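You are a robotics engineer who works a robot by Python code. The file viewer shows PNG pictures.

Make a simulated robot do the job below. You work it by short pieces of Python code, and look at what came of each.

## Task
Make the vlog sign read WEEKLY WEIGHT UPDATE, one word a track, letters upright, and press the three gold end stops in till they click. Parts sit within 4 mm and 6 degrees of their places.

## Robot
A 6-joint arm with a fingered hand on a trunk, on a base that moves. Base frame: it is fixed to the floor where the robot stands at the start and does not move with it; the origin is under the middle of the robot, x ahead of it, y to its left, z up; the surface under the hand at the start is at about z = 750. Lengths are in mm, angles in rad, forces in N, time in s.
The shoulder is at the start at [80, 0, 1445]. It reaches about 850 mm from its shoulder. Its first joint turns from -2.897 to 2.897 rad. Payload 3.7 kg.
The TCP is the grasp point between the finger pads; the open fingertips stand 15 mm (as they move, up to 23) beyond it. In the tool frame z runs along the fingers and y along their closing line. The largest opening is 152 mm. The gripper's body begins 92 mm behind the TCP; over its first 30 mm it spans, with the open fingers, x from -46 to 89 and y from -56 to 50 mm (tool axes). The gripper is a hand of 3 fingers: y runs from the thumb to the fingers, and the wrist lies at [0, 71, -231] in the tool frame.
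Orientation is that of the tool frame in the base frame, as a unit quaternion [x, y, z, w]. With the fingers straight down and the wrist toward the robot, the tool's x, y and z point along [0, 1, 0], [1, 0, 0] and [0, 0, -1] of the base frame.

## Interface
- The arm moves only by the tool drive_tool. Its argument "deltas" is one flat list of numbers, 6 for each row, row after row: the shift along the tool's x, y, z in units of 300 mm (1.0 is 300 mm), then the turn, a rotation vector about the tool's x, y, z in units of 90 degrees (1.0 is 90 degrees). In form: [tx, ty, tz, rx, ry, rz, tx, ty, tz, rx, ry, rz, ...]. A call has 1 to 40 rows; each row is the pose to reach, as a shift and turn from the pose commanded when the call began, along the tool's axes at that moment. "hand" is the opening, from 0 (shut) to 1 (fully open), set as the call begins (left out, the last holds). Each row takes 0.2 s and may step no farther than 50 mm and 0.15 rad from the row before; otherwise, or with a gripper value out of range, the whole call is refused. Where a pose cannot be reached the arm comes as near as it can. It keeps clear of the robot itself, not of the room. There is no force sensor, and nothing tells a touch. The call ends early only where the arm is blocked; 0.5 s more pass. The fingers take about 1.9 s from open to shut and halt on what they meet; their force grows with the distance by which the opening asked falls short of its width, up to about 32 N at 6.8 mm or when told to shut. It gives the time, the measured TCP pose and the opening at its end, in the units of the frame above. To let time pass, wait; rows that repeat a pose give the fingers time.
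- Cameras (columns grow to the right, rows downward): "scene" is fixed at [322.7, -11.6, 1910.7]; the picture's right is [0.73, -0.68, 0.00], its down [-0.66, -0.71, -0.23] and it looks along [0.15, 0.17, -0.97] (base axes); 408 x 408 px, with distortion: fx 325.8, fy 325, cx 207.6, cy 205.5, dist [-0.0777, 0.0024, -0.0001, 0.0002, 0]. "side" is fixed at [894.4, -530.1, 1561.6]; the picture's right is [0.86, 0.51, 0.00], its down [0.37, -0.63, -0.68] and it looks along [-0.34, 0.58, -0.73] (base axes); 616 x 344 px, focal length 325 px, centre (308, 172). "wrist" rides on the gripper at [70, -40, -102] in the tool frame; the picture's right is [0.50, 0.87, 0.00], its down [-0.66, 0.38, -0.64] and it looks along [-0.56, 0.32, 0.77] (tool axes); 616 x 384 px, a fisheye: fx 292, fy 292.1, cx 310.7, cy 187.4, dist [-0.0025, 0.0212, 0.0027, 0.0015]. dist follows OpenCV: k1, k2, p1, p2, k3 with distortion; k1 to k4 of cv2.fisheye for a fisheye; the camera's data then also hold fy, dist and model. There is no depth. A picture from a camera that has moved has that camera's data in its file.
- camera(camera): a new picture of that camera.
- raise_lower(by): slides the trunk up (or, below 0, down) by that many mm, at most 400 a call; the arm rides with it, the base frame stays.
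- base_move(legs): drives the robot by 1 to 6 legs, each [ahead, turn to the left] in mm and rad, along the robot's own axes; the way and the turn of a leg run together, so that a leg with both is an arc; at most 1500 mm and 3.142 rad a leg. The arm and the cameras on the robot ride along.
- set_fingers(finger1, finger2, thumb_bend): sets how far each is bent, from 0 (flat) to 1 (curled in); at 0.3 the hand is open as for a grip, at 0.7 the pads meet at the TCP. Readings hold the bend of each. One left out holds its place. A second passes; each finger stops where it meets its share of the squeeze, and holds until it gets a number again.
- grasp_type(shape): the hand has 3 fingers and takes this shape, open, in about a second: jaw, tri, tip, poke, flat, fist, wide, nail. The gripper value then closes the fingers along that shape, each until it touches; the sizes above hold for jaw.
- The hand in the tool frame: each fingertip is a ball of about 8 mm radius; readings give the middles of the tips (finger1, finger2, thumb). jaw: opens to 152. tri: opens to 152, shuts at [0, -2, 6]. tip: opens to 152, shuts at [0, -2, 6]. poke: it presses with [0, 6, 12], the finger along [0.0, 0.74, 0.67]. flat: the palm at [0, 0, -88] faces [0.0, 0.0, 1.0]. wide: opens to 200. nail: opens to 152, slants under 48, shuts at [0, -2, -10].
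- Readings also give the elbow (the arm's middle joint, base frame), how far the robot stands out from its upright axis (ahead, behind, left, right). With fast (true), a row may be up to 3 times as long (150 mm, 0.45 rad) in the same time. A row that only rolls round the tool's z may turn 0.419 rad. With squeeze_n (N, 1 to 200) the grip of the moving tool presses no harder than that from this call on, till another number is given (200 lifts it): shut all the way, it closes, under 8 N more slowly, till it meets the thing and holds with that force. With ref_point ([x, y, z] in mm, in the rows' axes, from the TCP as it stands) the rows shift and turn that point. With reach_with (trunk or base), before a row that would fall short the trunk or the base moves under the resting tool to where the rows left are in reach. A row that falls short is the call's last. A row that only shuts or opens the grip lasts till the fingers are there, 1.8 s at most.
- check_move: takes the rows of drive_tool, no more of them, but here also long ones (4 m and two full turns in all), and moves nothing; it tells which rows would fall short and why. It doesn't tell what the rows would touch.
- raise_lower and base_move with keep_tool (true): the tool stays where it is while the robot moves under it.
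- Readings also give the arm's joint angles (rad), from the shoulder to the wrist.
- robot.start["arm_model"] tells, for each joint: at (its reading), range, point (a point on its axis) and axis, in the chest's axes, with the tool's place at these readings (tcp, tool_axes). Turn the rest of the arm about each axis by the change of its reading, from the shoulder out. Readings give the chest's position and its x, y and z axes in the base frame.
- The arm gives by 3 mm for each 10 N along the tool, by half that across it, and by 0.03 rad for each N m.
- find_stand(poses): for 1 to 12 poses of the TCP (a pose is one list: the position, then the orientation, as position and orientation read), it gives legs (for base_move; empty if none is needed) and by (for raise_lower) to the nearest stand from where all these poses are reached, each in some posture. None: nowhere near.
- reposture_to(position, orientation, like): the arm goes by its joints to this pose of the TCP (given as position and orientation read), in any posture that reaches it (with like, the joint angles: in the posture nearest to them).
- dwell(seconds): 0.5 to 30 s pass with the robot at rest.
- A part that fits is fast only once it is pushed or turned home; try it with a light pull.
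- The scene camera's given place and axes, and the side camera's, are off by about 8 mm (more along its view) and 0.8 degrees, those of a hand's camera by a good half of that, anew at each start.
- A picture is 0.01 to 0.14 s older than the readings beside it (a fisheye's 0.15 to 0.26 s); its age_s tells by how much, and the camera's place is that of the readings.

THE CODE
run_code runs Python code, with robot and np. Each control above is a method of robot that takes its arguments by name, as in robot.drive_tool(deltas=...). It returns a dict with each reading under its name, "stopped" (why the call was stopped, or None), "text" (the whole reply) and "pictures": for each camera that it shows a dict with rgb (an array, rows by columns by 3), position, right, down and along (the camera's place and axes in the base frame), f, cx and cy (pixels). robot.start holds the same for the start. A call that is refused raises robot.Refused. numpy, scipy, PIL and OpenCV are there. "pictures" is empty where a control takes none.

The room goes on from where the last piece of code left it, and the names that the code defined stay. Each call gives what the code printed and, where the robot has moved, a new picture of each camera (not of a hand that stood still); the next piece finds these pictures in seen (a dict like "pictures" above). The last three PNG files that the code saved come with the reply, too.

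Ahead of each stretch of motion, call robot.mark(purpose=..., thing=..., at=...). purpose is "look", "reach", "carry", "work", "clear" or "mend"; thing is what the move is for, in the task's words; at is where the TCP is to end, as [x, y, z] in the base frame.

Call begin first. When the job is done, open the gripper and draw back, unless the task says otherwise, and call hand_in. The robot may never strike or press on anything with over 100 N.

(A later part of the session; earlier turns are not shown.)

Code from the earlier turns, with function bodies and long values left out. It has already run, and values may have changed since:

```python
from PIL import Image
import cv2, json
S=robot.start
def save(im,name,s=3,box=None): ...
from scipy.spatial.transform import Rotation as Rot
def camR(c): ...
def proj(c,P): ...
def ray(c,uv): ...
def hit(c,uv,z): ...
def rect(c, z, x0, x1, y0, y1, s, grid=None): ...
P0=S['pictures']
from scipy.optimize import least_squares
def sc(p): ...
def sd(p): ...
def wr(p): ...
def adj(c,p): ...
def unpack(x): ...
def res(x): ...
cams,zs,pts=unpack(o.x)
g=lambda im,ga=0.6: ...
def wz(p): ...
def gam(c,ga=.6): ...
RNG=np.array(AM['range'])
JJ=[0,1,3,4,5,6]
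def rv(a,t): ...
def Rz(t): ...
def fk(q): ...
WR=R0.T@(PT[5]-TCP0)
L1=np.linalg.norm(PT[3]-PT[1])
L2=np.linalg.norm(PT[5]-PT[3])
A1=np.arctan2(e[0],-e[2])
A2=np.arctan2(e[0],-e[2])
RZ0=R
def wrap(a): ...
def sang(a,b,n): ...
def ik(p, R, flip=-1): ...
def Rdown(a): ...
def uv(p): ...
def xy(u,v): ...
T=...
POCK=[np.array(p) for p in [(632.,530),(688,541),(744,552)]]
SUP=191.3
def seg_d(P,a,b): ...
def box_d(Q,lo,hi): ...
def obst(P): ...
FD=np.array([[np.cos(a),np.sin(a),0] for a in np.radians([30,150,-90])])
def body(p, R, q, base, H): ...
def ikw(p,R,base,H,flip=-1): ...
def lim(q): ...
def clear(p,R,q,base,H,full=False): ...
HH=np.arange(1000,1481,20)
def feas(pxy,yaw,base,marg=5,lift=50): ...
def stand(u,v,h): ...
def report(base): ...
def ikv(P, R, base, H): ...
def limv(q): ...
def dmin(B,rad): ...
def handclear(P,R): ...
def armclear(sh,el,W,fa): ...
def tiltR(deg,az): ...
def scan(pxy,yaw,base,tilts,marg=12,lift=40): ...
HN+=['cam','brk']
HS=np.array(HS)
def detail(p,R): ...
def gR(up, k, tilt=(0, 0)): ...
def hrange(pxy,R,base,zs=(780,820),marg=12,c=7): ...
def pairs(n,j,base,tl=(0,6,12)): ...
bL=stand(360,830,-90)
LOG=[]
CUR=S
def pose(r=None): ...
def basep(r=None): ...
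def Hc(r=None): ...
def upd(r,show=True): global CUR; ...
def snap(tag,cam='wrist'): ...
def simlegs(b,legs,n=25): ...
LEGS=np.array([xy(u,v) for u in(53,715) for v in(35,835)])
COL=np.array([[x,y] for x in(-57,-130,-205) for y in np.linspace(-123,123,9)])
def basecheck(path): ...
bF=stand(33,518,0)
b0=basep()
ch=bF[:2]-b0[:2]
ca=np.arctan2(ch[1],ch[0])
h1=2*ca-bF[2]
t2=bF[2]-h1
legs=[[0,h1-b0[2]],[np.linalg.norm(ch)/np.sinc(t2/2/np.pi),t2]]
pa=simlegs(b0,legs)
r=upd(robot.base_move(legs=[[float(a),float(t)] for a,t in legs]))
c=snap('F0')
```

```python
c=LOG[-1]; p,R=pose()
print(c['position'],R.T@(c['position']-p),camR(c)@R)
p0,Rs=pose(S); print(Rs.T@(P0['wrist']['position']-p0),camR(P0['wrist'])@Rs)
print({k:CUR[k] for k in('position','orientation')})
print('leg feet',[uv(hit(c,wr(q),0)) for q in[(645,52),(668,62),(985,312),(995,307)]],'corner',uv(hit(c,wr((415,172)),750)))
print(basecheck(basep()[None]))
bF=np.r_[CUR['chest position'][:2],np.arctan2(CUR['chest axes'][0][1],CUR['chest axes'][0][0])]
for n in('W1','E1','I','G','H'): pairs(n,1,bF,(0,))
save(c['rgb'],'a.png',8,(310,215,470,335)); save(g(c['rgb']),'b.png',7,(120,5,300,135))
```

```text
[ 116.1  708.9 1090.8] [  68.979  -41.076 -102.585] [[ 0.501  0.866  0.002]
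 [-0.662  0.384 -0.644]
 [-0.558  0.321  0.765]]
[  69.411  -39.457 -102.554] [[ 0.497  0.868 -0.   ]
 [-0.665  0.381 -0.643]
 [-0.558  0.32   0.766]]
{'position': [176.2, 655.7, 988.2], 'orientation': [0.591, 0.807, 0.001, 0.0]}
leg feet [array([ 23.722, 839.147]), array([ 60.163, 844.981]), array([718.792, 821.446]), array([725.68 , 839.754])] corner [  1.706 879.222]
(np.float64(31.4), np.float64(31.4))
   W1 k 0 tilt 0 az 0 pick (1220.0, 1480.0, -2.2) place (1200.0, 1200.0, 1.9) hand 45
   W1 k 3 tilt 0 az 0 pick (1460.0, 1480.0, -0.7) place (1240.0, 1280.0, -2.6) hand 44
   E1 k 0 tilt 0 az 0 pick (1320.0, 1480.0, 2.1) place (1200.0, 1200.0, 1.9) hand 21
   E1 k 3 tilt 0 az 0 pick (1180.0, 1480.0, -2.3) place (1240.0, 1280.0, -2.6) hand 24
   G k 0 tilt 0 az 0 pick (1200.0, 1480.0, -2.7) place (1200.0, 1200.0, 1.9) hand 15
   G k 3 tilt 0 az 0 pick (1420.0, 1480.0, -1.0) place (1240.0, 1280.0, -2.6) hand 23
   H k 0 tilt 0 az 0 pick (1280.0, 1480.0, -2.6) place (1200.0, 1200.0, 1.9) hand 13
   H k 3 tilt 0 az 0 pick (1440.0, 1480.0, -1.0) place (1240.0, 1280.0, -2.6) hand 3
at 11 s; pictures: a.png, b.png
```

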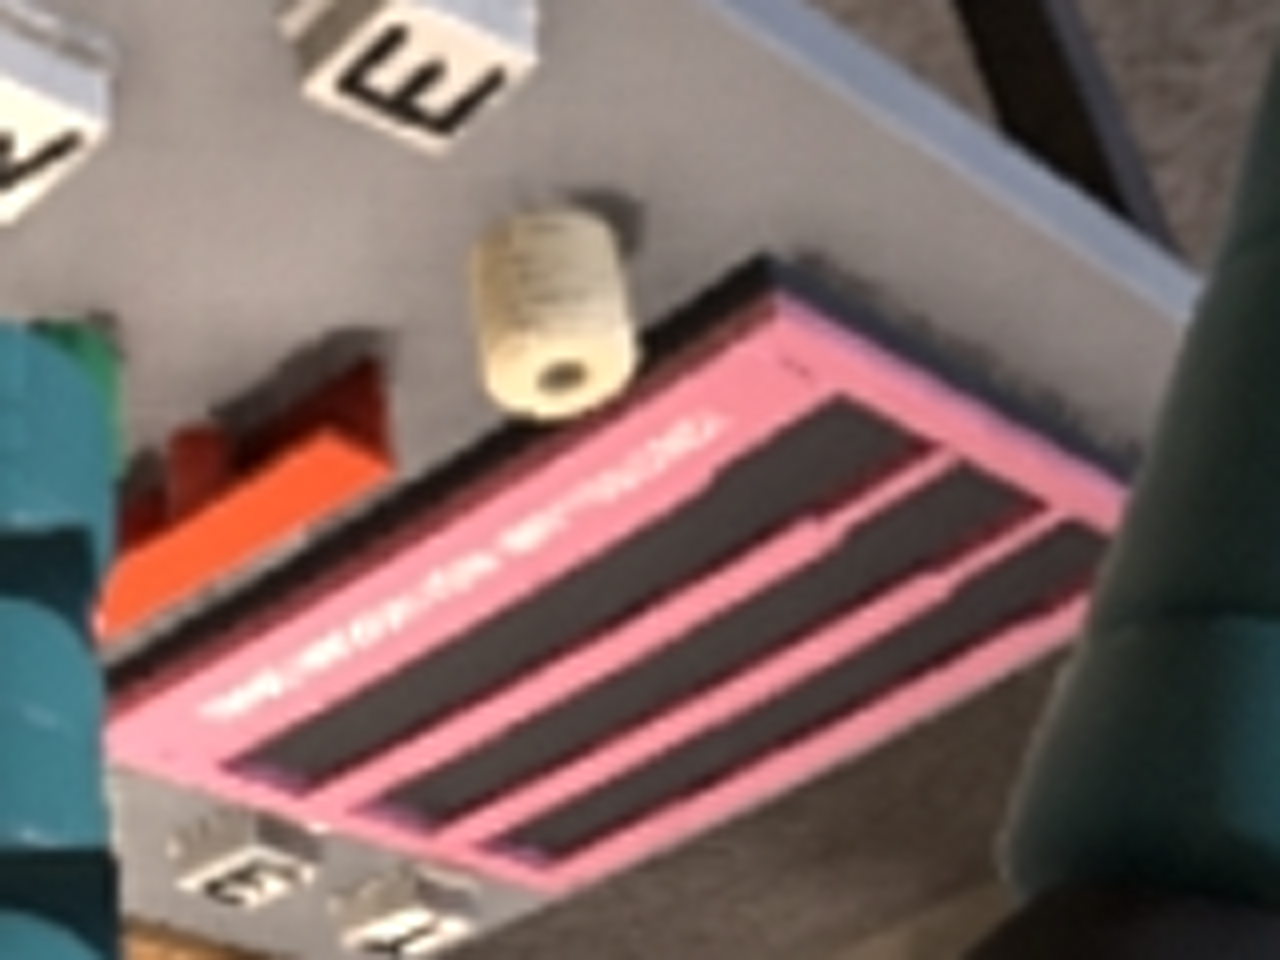

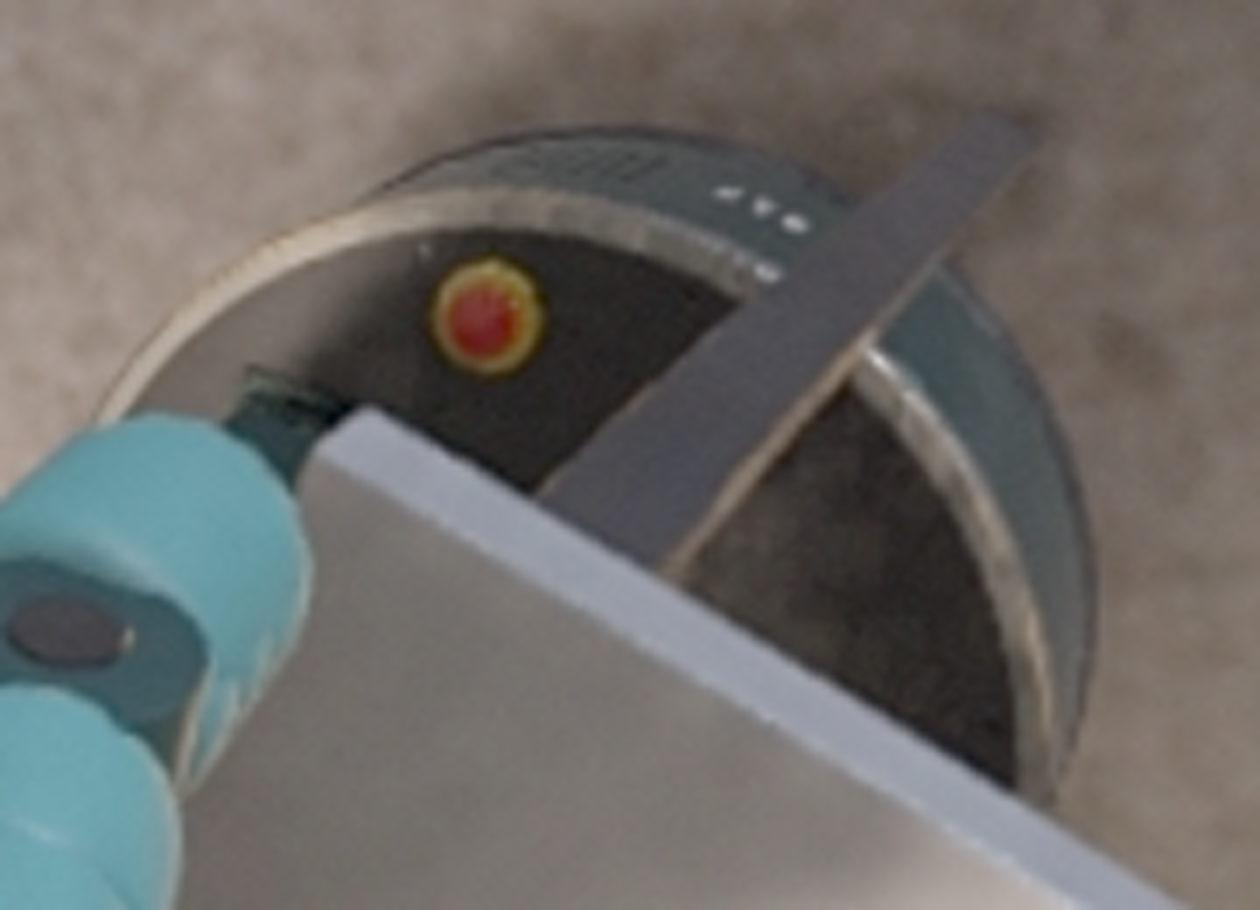

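```python
LEGS=np.array([xy(u,v) for u in(44,724) for v in(44,824)])
def basecheck(path):
    Q=uv(path[:,:2]); Lq=uv(LEGS); dl=np.linalg.norm(np.maximum(np.abs(Q[:,None]-Lq[None])-19,0),axis=2).min()-268; dc=1e9
    for b in path:
        Q=uv(COL@Rz(b[2])[:2,:2].T+b[:2]); d=np.maximum(np.maximum(-Q,Q-[768,870]),0); dc=min(dc,np.linalg.norm(d,axis=1).min())
    return round(float(dl),1),round(float(dc),1)
def chest(r=None):
    r=r or CUR; return np.r_[r['chest position'][:2],np.arctan2(r['chest axes'][0][1],r['chest axes'][0][0])]
def rvv(a,t):
    K=np.array([[0,-a[2],a[1]],[a[2],0,-a[0]],[-a[1],a[0],0]]); return np.eye(3)+np.sin(t)[:,None,None]*K+(1-np.cos(t))[:,None,None]*(K@K)
def fkv(q,base,H):
    az=base[2]-q[:,0]; a1=q[:,1]+A1; a2=q[:,1]+q[:,3]; z=np.array([0,0,1.]); e=np.c_[np.cos(az),np.sin(az),0*az]
    sh=np.tile(np.r_[base[:2]+80*np.array([np.cos(base[2]),np.sin(base[2])]),H],(len(q),1))
    el=sh+L1*(e*np.sin(a1)[:,None]-z*np.cos(a1)[:,None]); W=el+L2*(e*np.sin(a2+A2)[:,None]-z*np.cos(a2+A2)[:,None]); fa=e*np.sin(a2)[:,None]-z*np.cos(a2)[:,None]
    ny=np.array([0,-1.,0])
    R=rvv(z,az)@rvv(ny,a2)@rvv(-z,q[:,4])@rvv(ny,q[:,5])@rvv(-z,q[:,6])@RZ0
    return W-R@WR,R,sh,el,W,fa
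HELD=np.array([[x,y+7,22,12] for x in(-14,14) for y in(-14,14)],float)
def spheres(P,R,sh,el,W,fa,held):
    Hh=np.vstack([HS,HELD]) if held else HS
    t=np.linspace(0,1,6)[None,:,None]; t2=np.linspace(0,1,7)[None,:,None]; j4=W-fa*215
    B=np.concatenate([P[:,None]+np.einsum('nij,kj->nki',R,Hh[:,:3]),sh[:,None]+(el-sh)[:,None]*t,j4[:,None]+(W-j4)[:,None]*t2],1)
    return B,np.r_[Hh[:,3],65-10*t.ravel(),50-5*t2.ravel()]
def clr(B,rad,floor=782):
    X=B.reshape(-1,3); D=obst(X); d=np.min(list(D.values())+[X[:,2]-floor],0); return d.reshape(B.shape[:2])-rad
from scipy.interpolate import CubicSpline
from scipy.spatial.transform import Slerp
def qof(p,R,base=None,H=None):
    base=chest() if base is None else base; H=Hc() if H is None else H
    q,ok,*_=ikv(np.array([p],float),R[None],base,np.array([H],float)); return q[0] if ok[0] else None
def transit(pa,Ra,pb,Rb,held=False,base=None,H=None,via=(),marg=30,N=11,wt=1.):
    base=chest() if base is None else base; H=Hc() if H is None else H
    qa=qof(pa,Ra,base,H); qb=qof(pb,Rb,base,H); assert qa is not None and qb is not None
    ks=[qa]+[qof(v[0],v[1],base,H) for v in via]+[qb]; s=np.linspace(0,1,N)
    q0=np.array([np.interp(s,np.linspace(0,1,len(ks)),np.array(ks)[:,j]) for j in range(7)]).T
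    lo=RNG[:,0]+.05; hi=RNG[:,1]-.05; lo[3]=.42; lo=np.minimum(lo,np.minimum(qa,qb)-1e-3); hi=np.maximum(hi,np.maximum(qa,qb)+1e-3)
    sd_=np.linspace(0,1,3*(N-1)+1); Bm=CubicSpline(s,np.eye(N),bc_type='natural')(sd_)
    ce=clr(*spheres(*fkv(np.array([qa,qb]),base,H),held))
    dp=np.minimum(sd_,1-sd_)[:,None]
    mg=np.where(sd_[:,None]<.5,np.minimum(marg,ce[0][None]+dp*200),np.minimum(marg,ce[1][None]+dp*200))
    def full(x): q=q0.copy(); q[1:-1,JJ]=x.reshape(-1,6); return q
    def f(x):
        q=Bm@full(x); F_=fkv(q,base,H); P,R=F_[:2]; c=clr(*spheres(*F_,held)); pen=np.maximum(mg-c,0)
        dR=np.diff(R,axis=0).reshape(-1,9)*200
        return np.r_[np.diff(P,axis=0).ravel()*.5,np.diff(P,2,axis=0).ravel()*1.5,dR.ravel()*.4,np.diff(dR,axis=0).ravel(),np.diff(q,axis=0).ravel()*40,R[:,:2,2].ravel()*18*wt,np.sqrt((pen**2).sum(1)+1e-6)*3,np.maximum(lo-q,0)[:,JJ].ravel()*2000]
    x0=np.clip(q0[1:-1][:,JJ],lo[JJ]+1e-4,hi[JJ]-1e-4).ravel()
    o=least_squares(f,x0,bounds=(np.tile(lo[JJ],N-2),np.tile(hi[JJ],N-2)),max_nfev=60,diff_step=None,ftol=1e-4)
    q=CubicSpline(s,full(o.x),bc_type='natural')(np.linspace(0,1,121)); F_=fkv(q,base,H); P,R=F_[:2]; c=clr(*spheres(*F_,held)).min(1)
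    P=P+np.linspace(pa-P[0],pb-P[-1],len(P)); R[0]=Ra; R[-1]=Rb
    print('transit: clearance',c[::12].round(0),'min %.0f'%c.min(),'max tilt %.0f'%np.degrees(np.arccos(-R[:,2,2].max().clip(-1,1))),'z',P[::24,2].round(0),'q6 %.2f>%.2f'%(qa[6],qb[6]),'lim %.2f'%limv(q).min())
    return P,R
def line(pa,Ra,pb,Rb,n=21):
    s=np.linspace(0,1,n); return np.linspace(pa,pb,n),Slerp([0,1],Rot.from_matrix([Ra,Rb]))(s).as_matrix()
def timed(segs,ease=(True,True)):
    # segs: (P,R,mm per row); gives the poses of the rows
    P=np.vstack([segs[0][0][:1]]+[s[0][1:] for s in segs]); R=np.concatenate([segs[0][1][:1]]+[s[1][1:] for s in segs]); v=np.concatenate([np.full(len(s[0])-1,s[2],float) for s in segs])
    Rr=Rot.from_matrix(R); da=(Rr[:-1].inv()*Rr[1:]).magnitude(); dp=np.linalg.norm(np.diff(P,axis=0),axis=1)
    ds=np.maximum(dp,da*46/.138)+1e-6; vv=np.minimum(v*ds/(dp+1e-9),46.); s=np.r_[0,np.cumsum(ds)]
    acc=18.; w=np.r_[vv[0],np.minimum(vv[:-1],vv[1:]),vv[-1]]
    if ease[0]: w[0]=min(w[0],6)
    if ease[1]: w[-1]=min(w[-1],4)
    for i in range(len(ds)): w[i+1]=min(w[i+1],np.sqrt(w[i]**2+2*acc*ds[i]))
    for i in range(len(ds))[::-1]: w[i]=min(w[i],np.sqrt(w[i+1]**2+2*acc*ds[i]))
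    t=np.r_[0,np.cumsum(2*ds/(w[:-1]+w[1:]))]; n=max(1,int(np.ceil(t[-1]))); tt=np.linspace(0,t[-1],n+1)[1:]; tt[-1]=t[-1]
    return np.array([np.interp(tt,t,P[:,j]) for j in range(3)]).T,Slerp(t,Rr)(tt).as_matrix()
def deltas(P,R,p0,R0_):
    return [float(x) for p,r in zip(P,R) for x in np.r_[R0_.T@(p-p0)/300,Rot.from_matrix(R0_.T@r).as_rotvec()/(np.pi/2)]]
def run(rows,p0,R0_,show=True,**kw):
    P,R=rows; n=len(P); parts=int(np.ceil(n/40)); cuts=np.linspace(0,n,parts+1).astype(int)
    for a,b in zip(cuts[:-1],cuts[1:]):
        r=upd(robot.drive_tool(deltas=deltas(P[a:b],R[a:b],p0,R0_),**kw),show); kw.pop('hand',None); p0,R0_=P[b-1],R[b-1]
        if r['stopped']: print('STOPPED',r['text']); break
    return r
def chk(rows,p0,R0_):
    print(len(rows[0]),'rows;',robot.check_move(deltas=deltas(rows[0][:40],rows[1][:40],p0,R0_))['text'][:600])
bF=chest()
for n in('W1','E1'): pairs(n,0,bF,(0,))
Rg=gR(T['W1'][2],3); pg=np.r_[np.array(T['W1'][:2])-7*Rg[:2,1],780]
for H in(1445,1460,1475):
    print(H,[qof(pg+[0,0,dz],Rg,H=H) for dz in(0,20,45)])
p,R=pose(); print(qof(p,R),CUR['joint angles'],fkv(np.array([CUR['joint angles']]),chest(),Hc())[0],p)
```

```text
W1 k 0 tilt 0 az 0 pick (1220.0, 1480.0, -2.2) place (1300.0, 1320.0, 1.8) hand 45
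   W1 k 3 tilt 0 az 0 pick (1460.0, 1480.0, -0.7) place (1300.0, 1360.0, -2.4) hand 44
   E1 k 0 tilt 0 az 0 pick (1320.0, 1480.0, 2.1) place (1300.0, 1320.0, 1.8) hand 21
   E1 k 3 tilt 0 az 0 pick (1180.0, 1480.0, -2.3) place (1300.0, 1360.0, -2.4) hand 24
1445 [array([-0.805,  0.313,  0.   ,  0.918, -0.425, -1.789, -0.649]), array([-0.805,  0.278,  0.   ,  1.055, -0.437, -1.882, -0.694]), array([-0.805,  0.249,  0.   ,  1.198, -0.455, -1.985, -0.746])]
1460 [array([-0.805,  0.35 ,  0.   ,  0.792, -0.418, -1.708, -0.612]), array([-0.805,  0.303,  0.   ,  0.955, -0.428, -1.814, -0.661]), array([-0.805,  0.264,  0.   ,  1.115, -0.443, -1.925, -0.715])]
1475 [array([-0.805,  0.406,  0.   ,  0.625, -0.414, -1.607, -0.567]), array([-0.805,  0.336,  0.   ,  0.837, -0.42 , -1.737, -0.625]), array([-0.805,  0.285,  0.   ,  1.023, -0.433, -1.86 , -0.683])]
[-1.199  0.645  0.     1.154  0.711 -1.982  1.433] [-1.201, 0.646, 0.0, 1.155, 0.712, -1.983, 1.436] [[175.287 655.664 988.883]] [176.2 655.7 988.2]
at 11 s; pictures: none, as the robot has not moved
```

```python
p,R=pose(); ph=pg+[0,0,38]
Pt,Rt=transit(p,R,ph,Rg)
rows=timed([(Pt,Rt,46)]); chk(rows,p,R)
```

```text
transit: clearance [182. 150. 123. 100.  81.  66.  54.  44.  36.  30.  12.] min 12 max tilt 2 z [988. 929. 888. 861. 843. 818.] q6 1.43>-0.73 lim 0.02
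14 rows; every row is in reach
fingertips at the last pose, as now bent (base frame): [[311.0, 472.0, 813.0], [453.0, 504.0, 812.0], [409.0, 365.0, 813.0]]
at 11 s; pictures: scene, wrist, side
```

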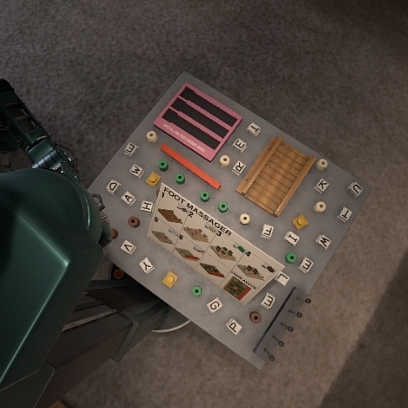

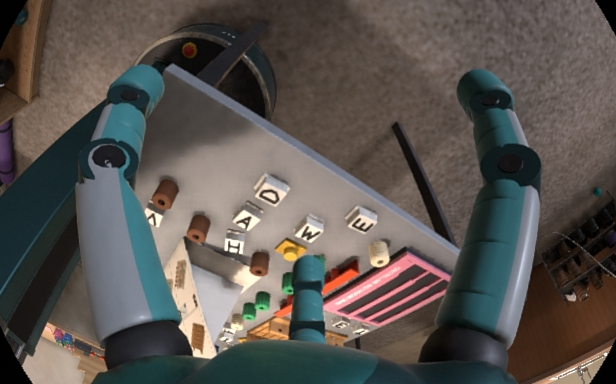

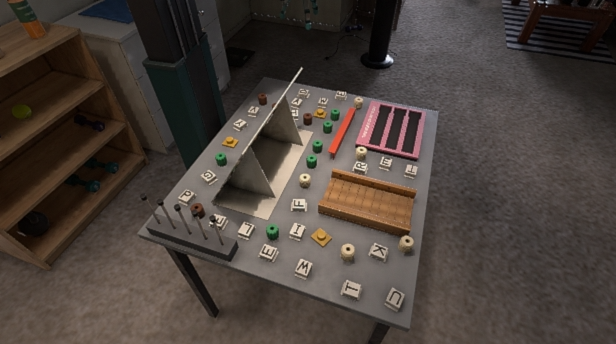

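```python
robot.mark(purpose='reach',thing='letter W',at=[float(x) for x in pg])
r=run(rows,p,R,hand=.38); print(r['text']); CMD=(ph.copy(),Rg.copy()); print(ph)
c=snap('W1hover'); save(c['rgb'],'a.png',2.5)
```

```text
t 14.1 stop None p [391.4 448.3 816.9] yaw 102.74 tilt 0.32 grip 57.6 H 1445.6 q [-0.805  0.262  0.     1.148 -0.449 -1.955 -0.737]
time: 14.1
position: [391.4, 448.3, 816.9]
orientation: [-0.111, 0.994, -0.002, -0.002]
grip_width: 57.6
shape: jaw
bend: [0.55, 0.55, 0.55]
fingertips: [[32.4, 17.3, 6.2], [-31.9, 19.2, 5.5], [0.2, -36.7, 6.3]]
joint angles: [-0.805, 0.262, 0.0, 1.148, -0.449, -1.955, -0.737]
elbow: [264.5, 288.8, 1123.5]
joints allow a turn about the tool's z of: [0.175, -2.094]
trunk travel left (down, up): [-805.0, 35.0]
robot x, y, heading: [136.9, 155.1, 0.305]
stands out: [405.0, 268.0, 332.0, 304.0]
chest position: [135.3, 157.2, 1445.6]
chest axes: [[0.9532, 0.3024, 0.0], [-0.3024, 0.9532, 0.0001], [0.0001, 0.0, 1.0]]
[391.915 447.366 818.   ]
at 14 s; pictures: scene, wrist, side, a.png
```

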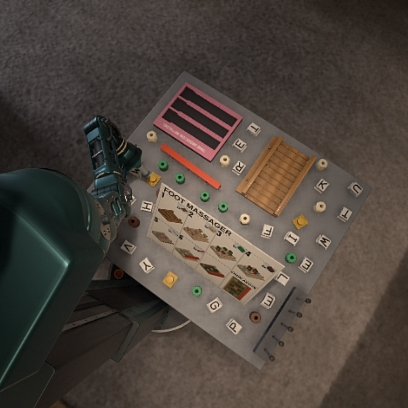

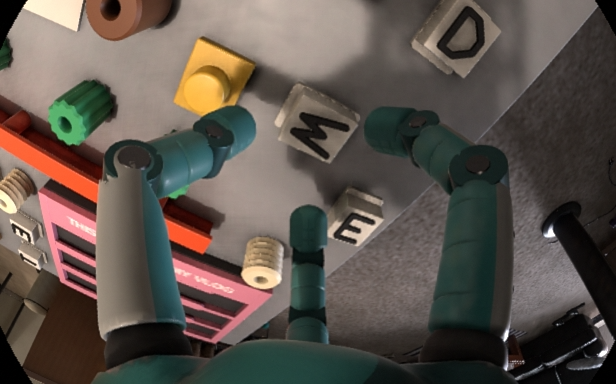

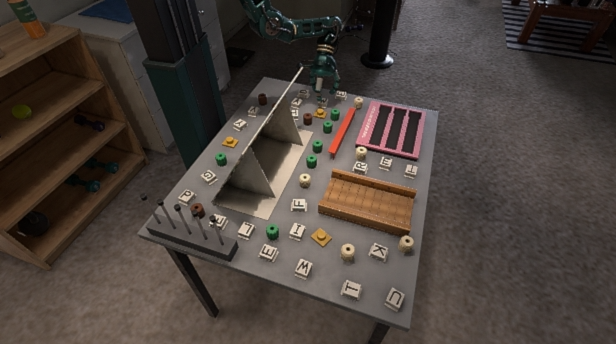

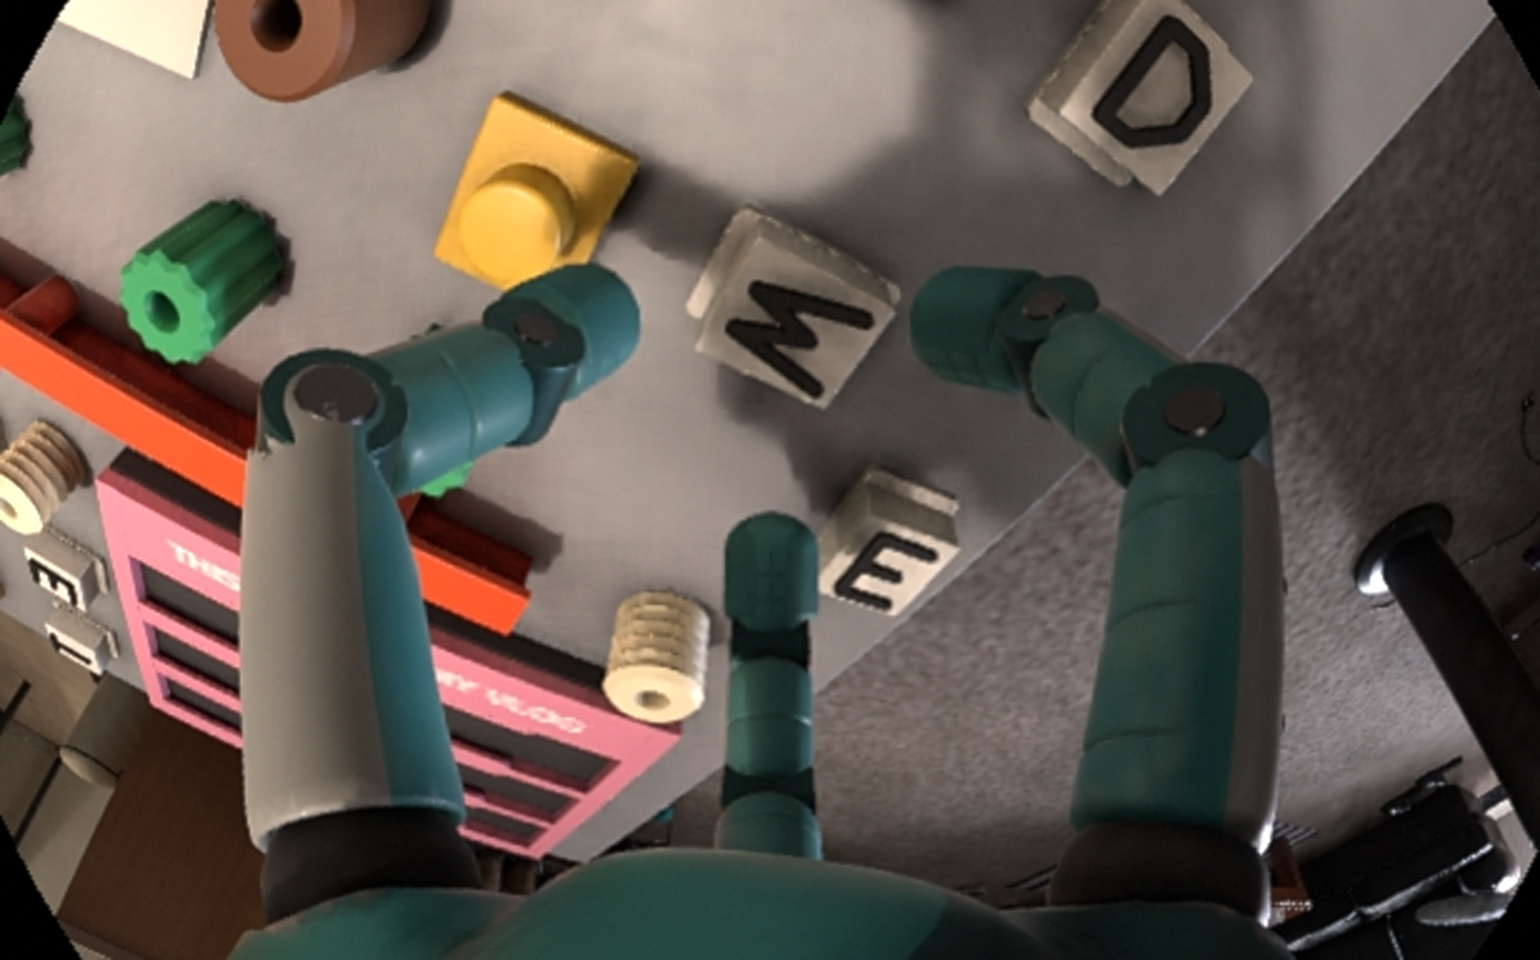

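```python
def zoom(c,box,s,name,ga=.8,step=10):
    im=g(c['rgb'],ga)[box[1]:box[3],box[0]:box[2]]; im=cv2.resize(im,None,fx=s,fy=s,interpolation=cv2.INTER_CUBIC)
    for x in range(-(-box[0]//step)*step,box[2],step):
        X=int((x-box[0]+.5)*s); cv2.line(im,(X,0),(X,8),(0,255,255),1); cv2.putText(im,str(x),(X-12,20),0,.4,(0,255,255),1)
    for y in range(-(-box[1]//step)*step,box[3],step):
        Y=int((y-box[1]+.5)*s); cv2.line(im,(0,Y),(8,Y),(0,255,255),1); cv2.putText(im,str(y),(10,Y+4),0,.4,(0,255,255),1)
    if name: Image.fromarray(im).save(name)
    return im
zoom(c,(165,25,375,175),8,'a.png'); zoom(c,(400,0,520,90),10,'b.png'); zoom(c,(230,175,400,300),10,'c.png')
```

```text
at 14 s; pictures: a.png, b.png, c.png
```

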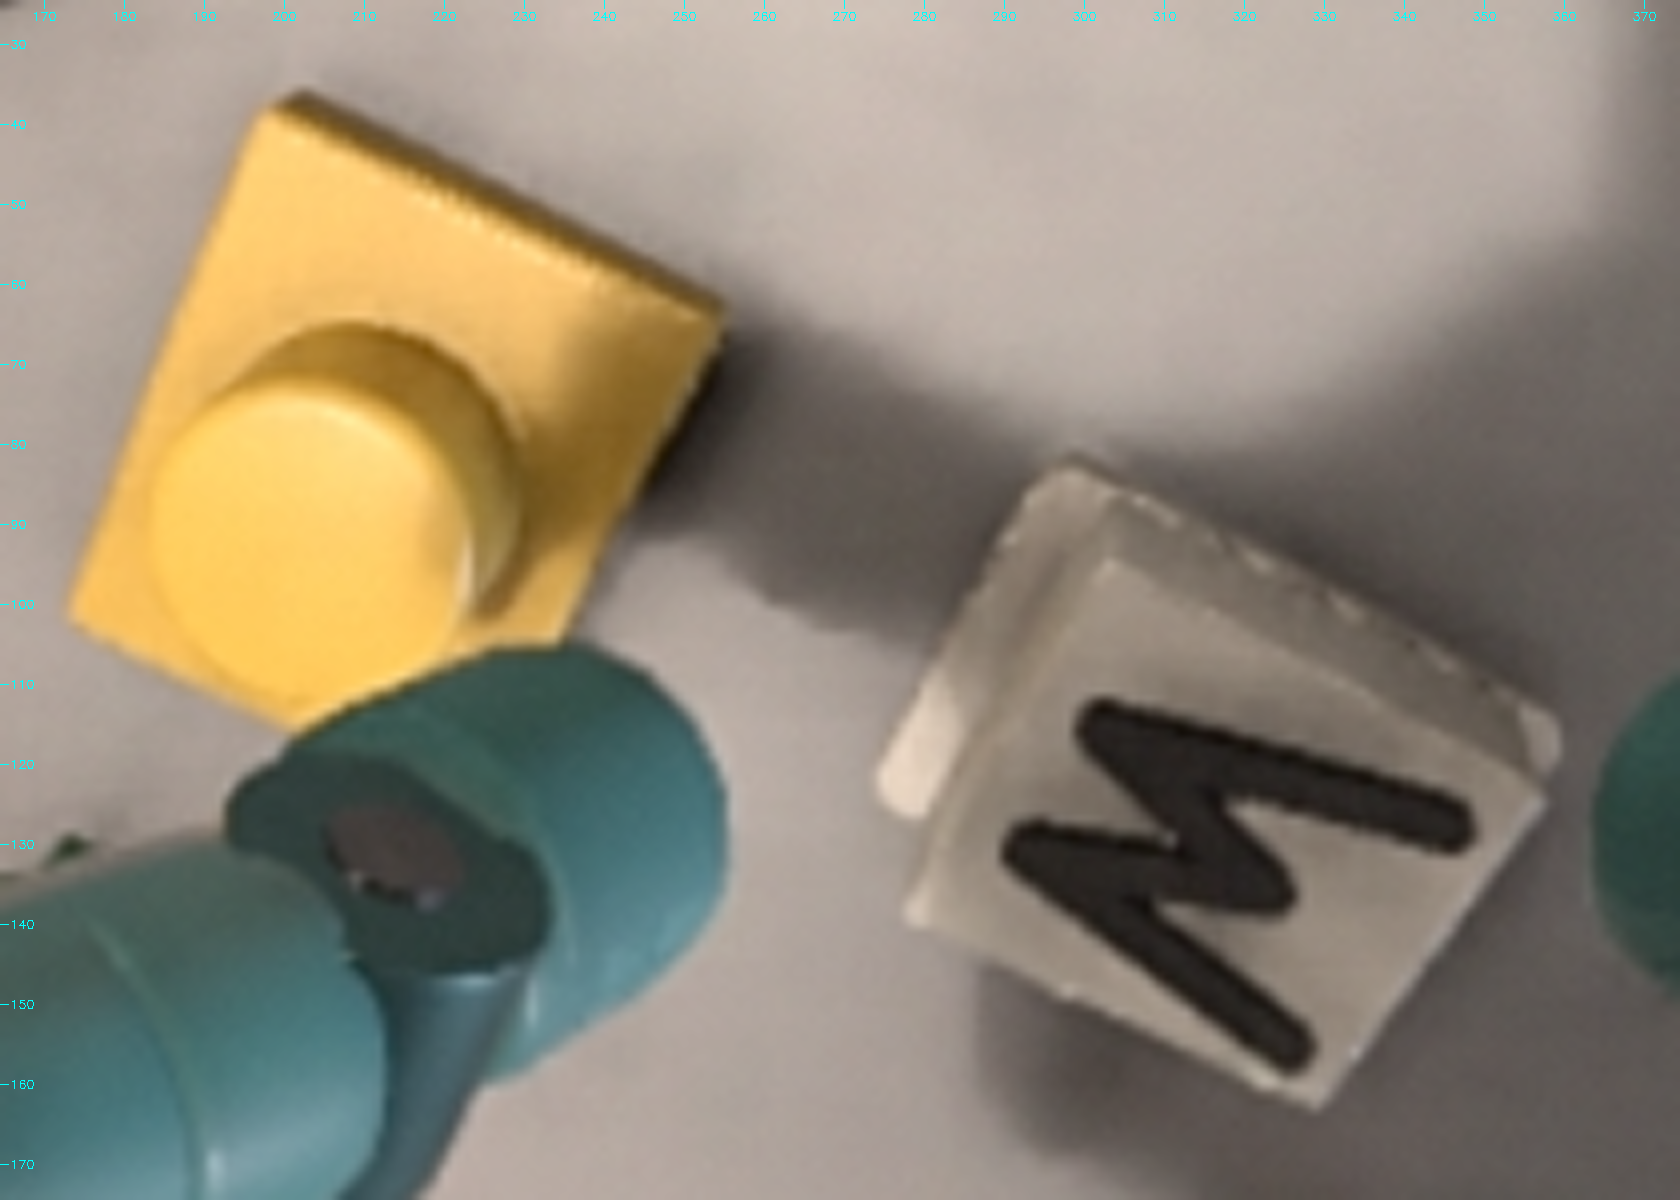

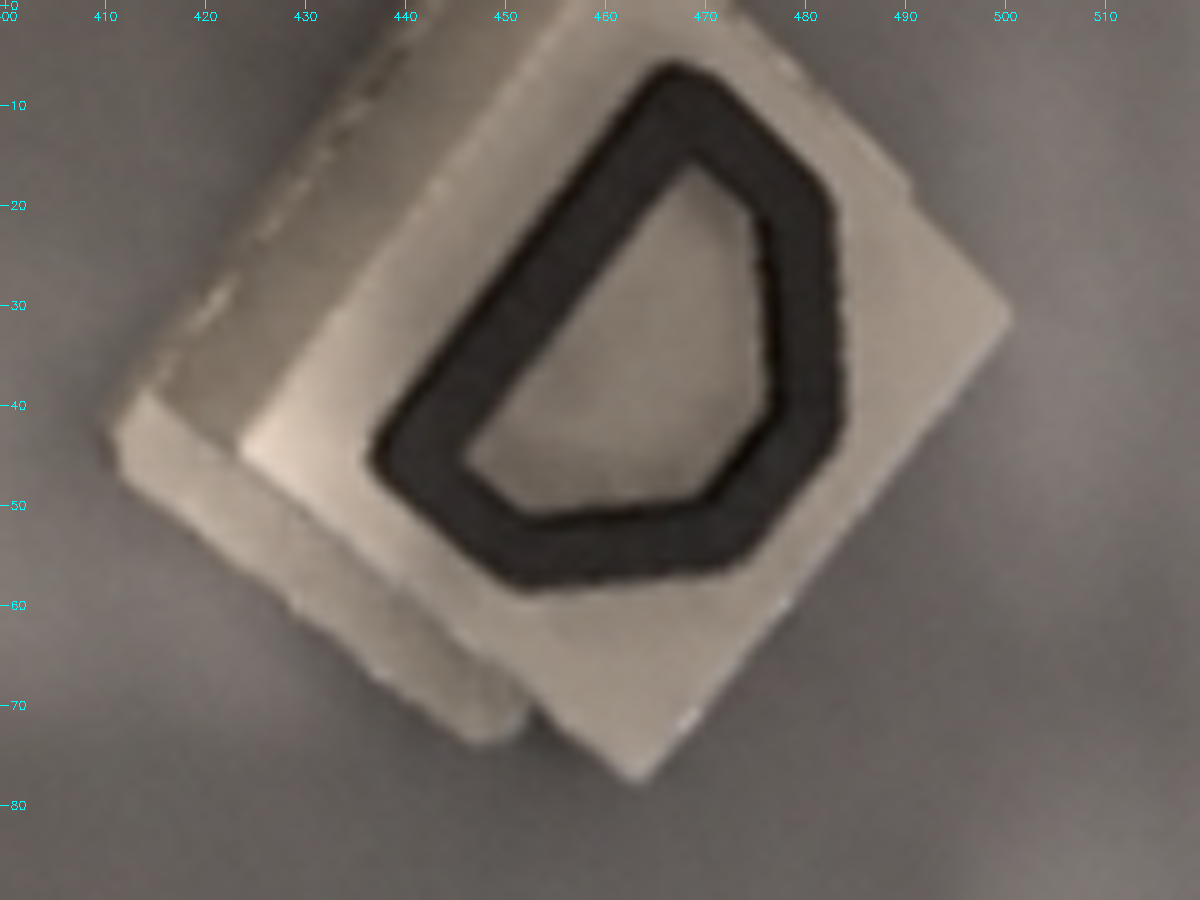

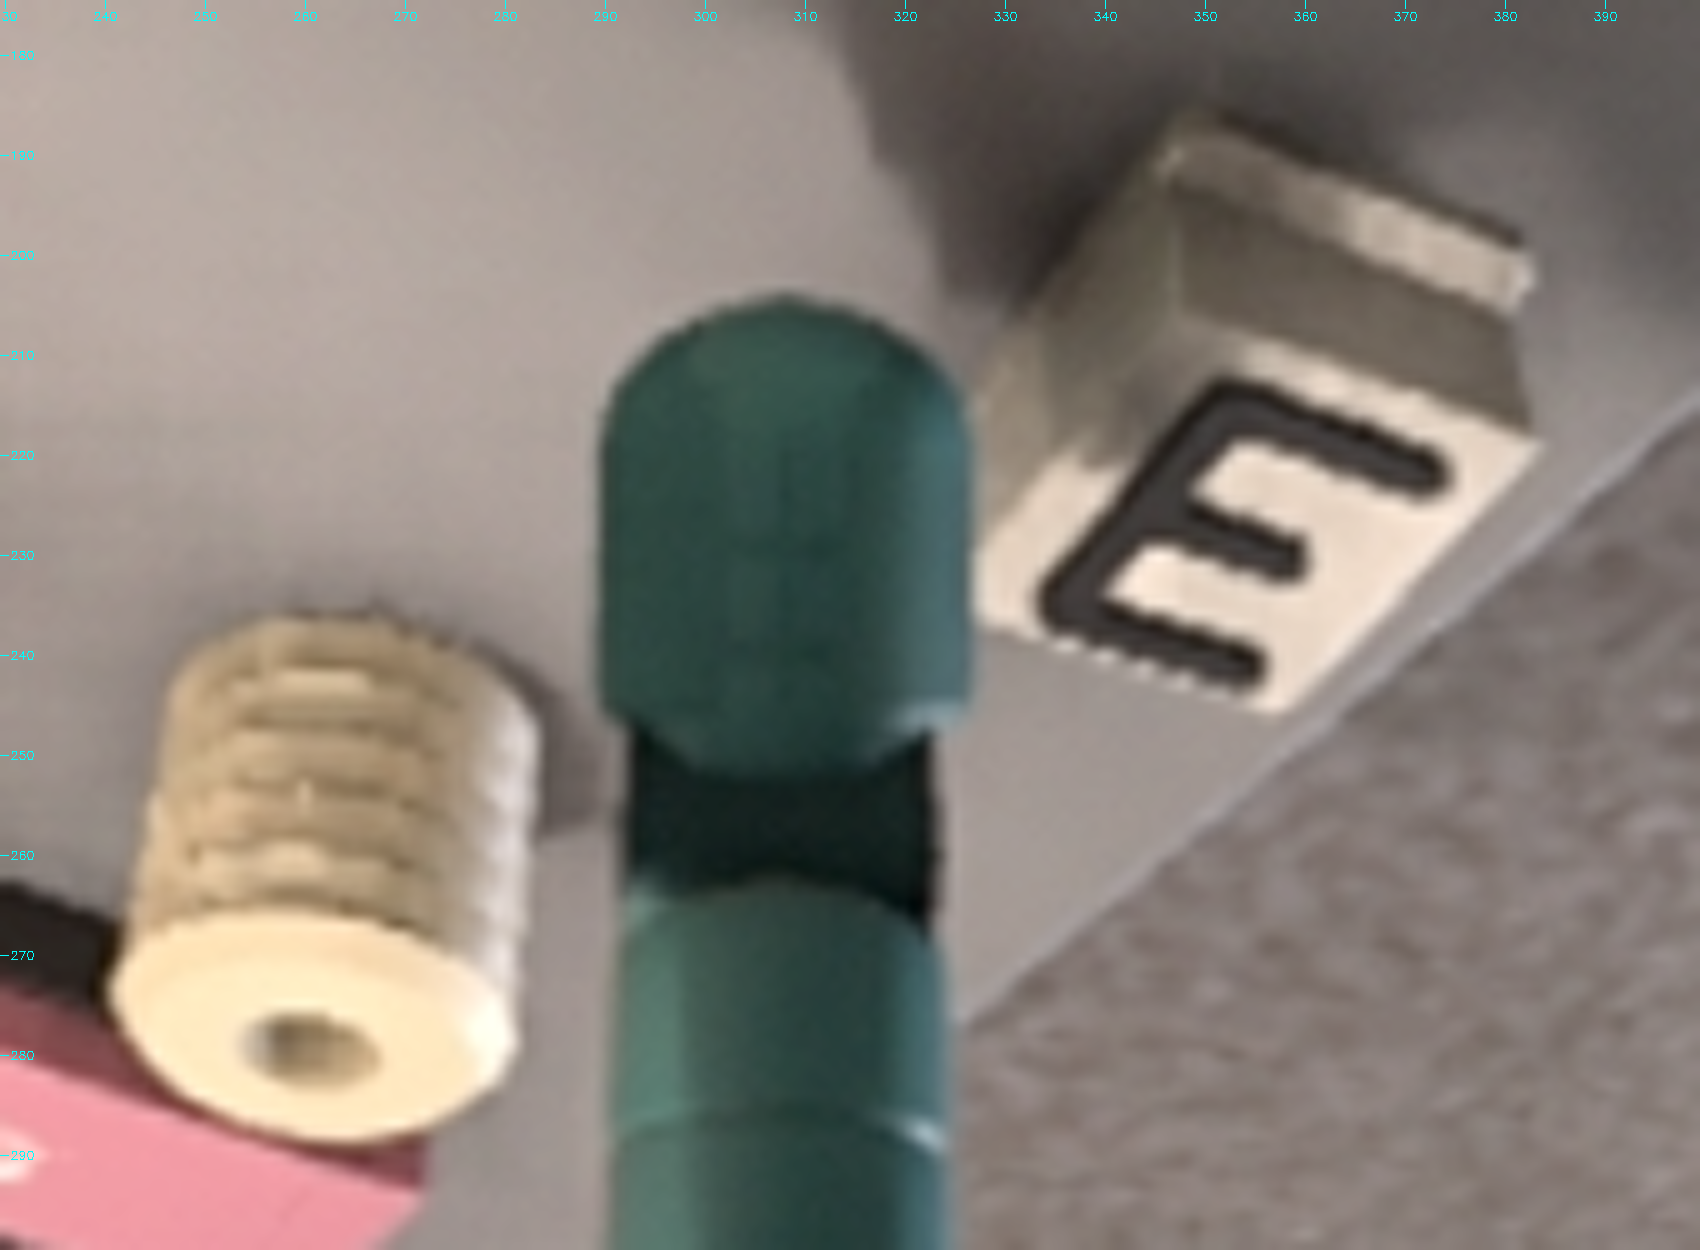

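```python
zoom(LOG[1],(240,165,400,275),10,'a.png',1.0); zoom(LOG[2],(0,160,280,360),6,'b.png'); zoom(LOG[0],(350,60,470,215),10,'c.png',1.3)
```

```text
at 14 s; pictures: a.png, b.png, c.png
```

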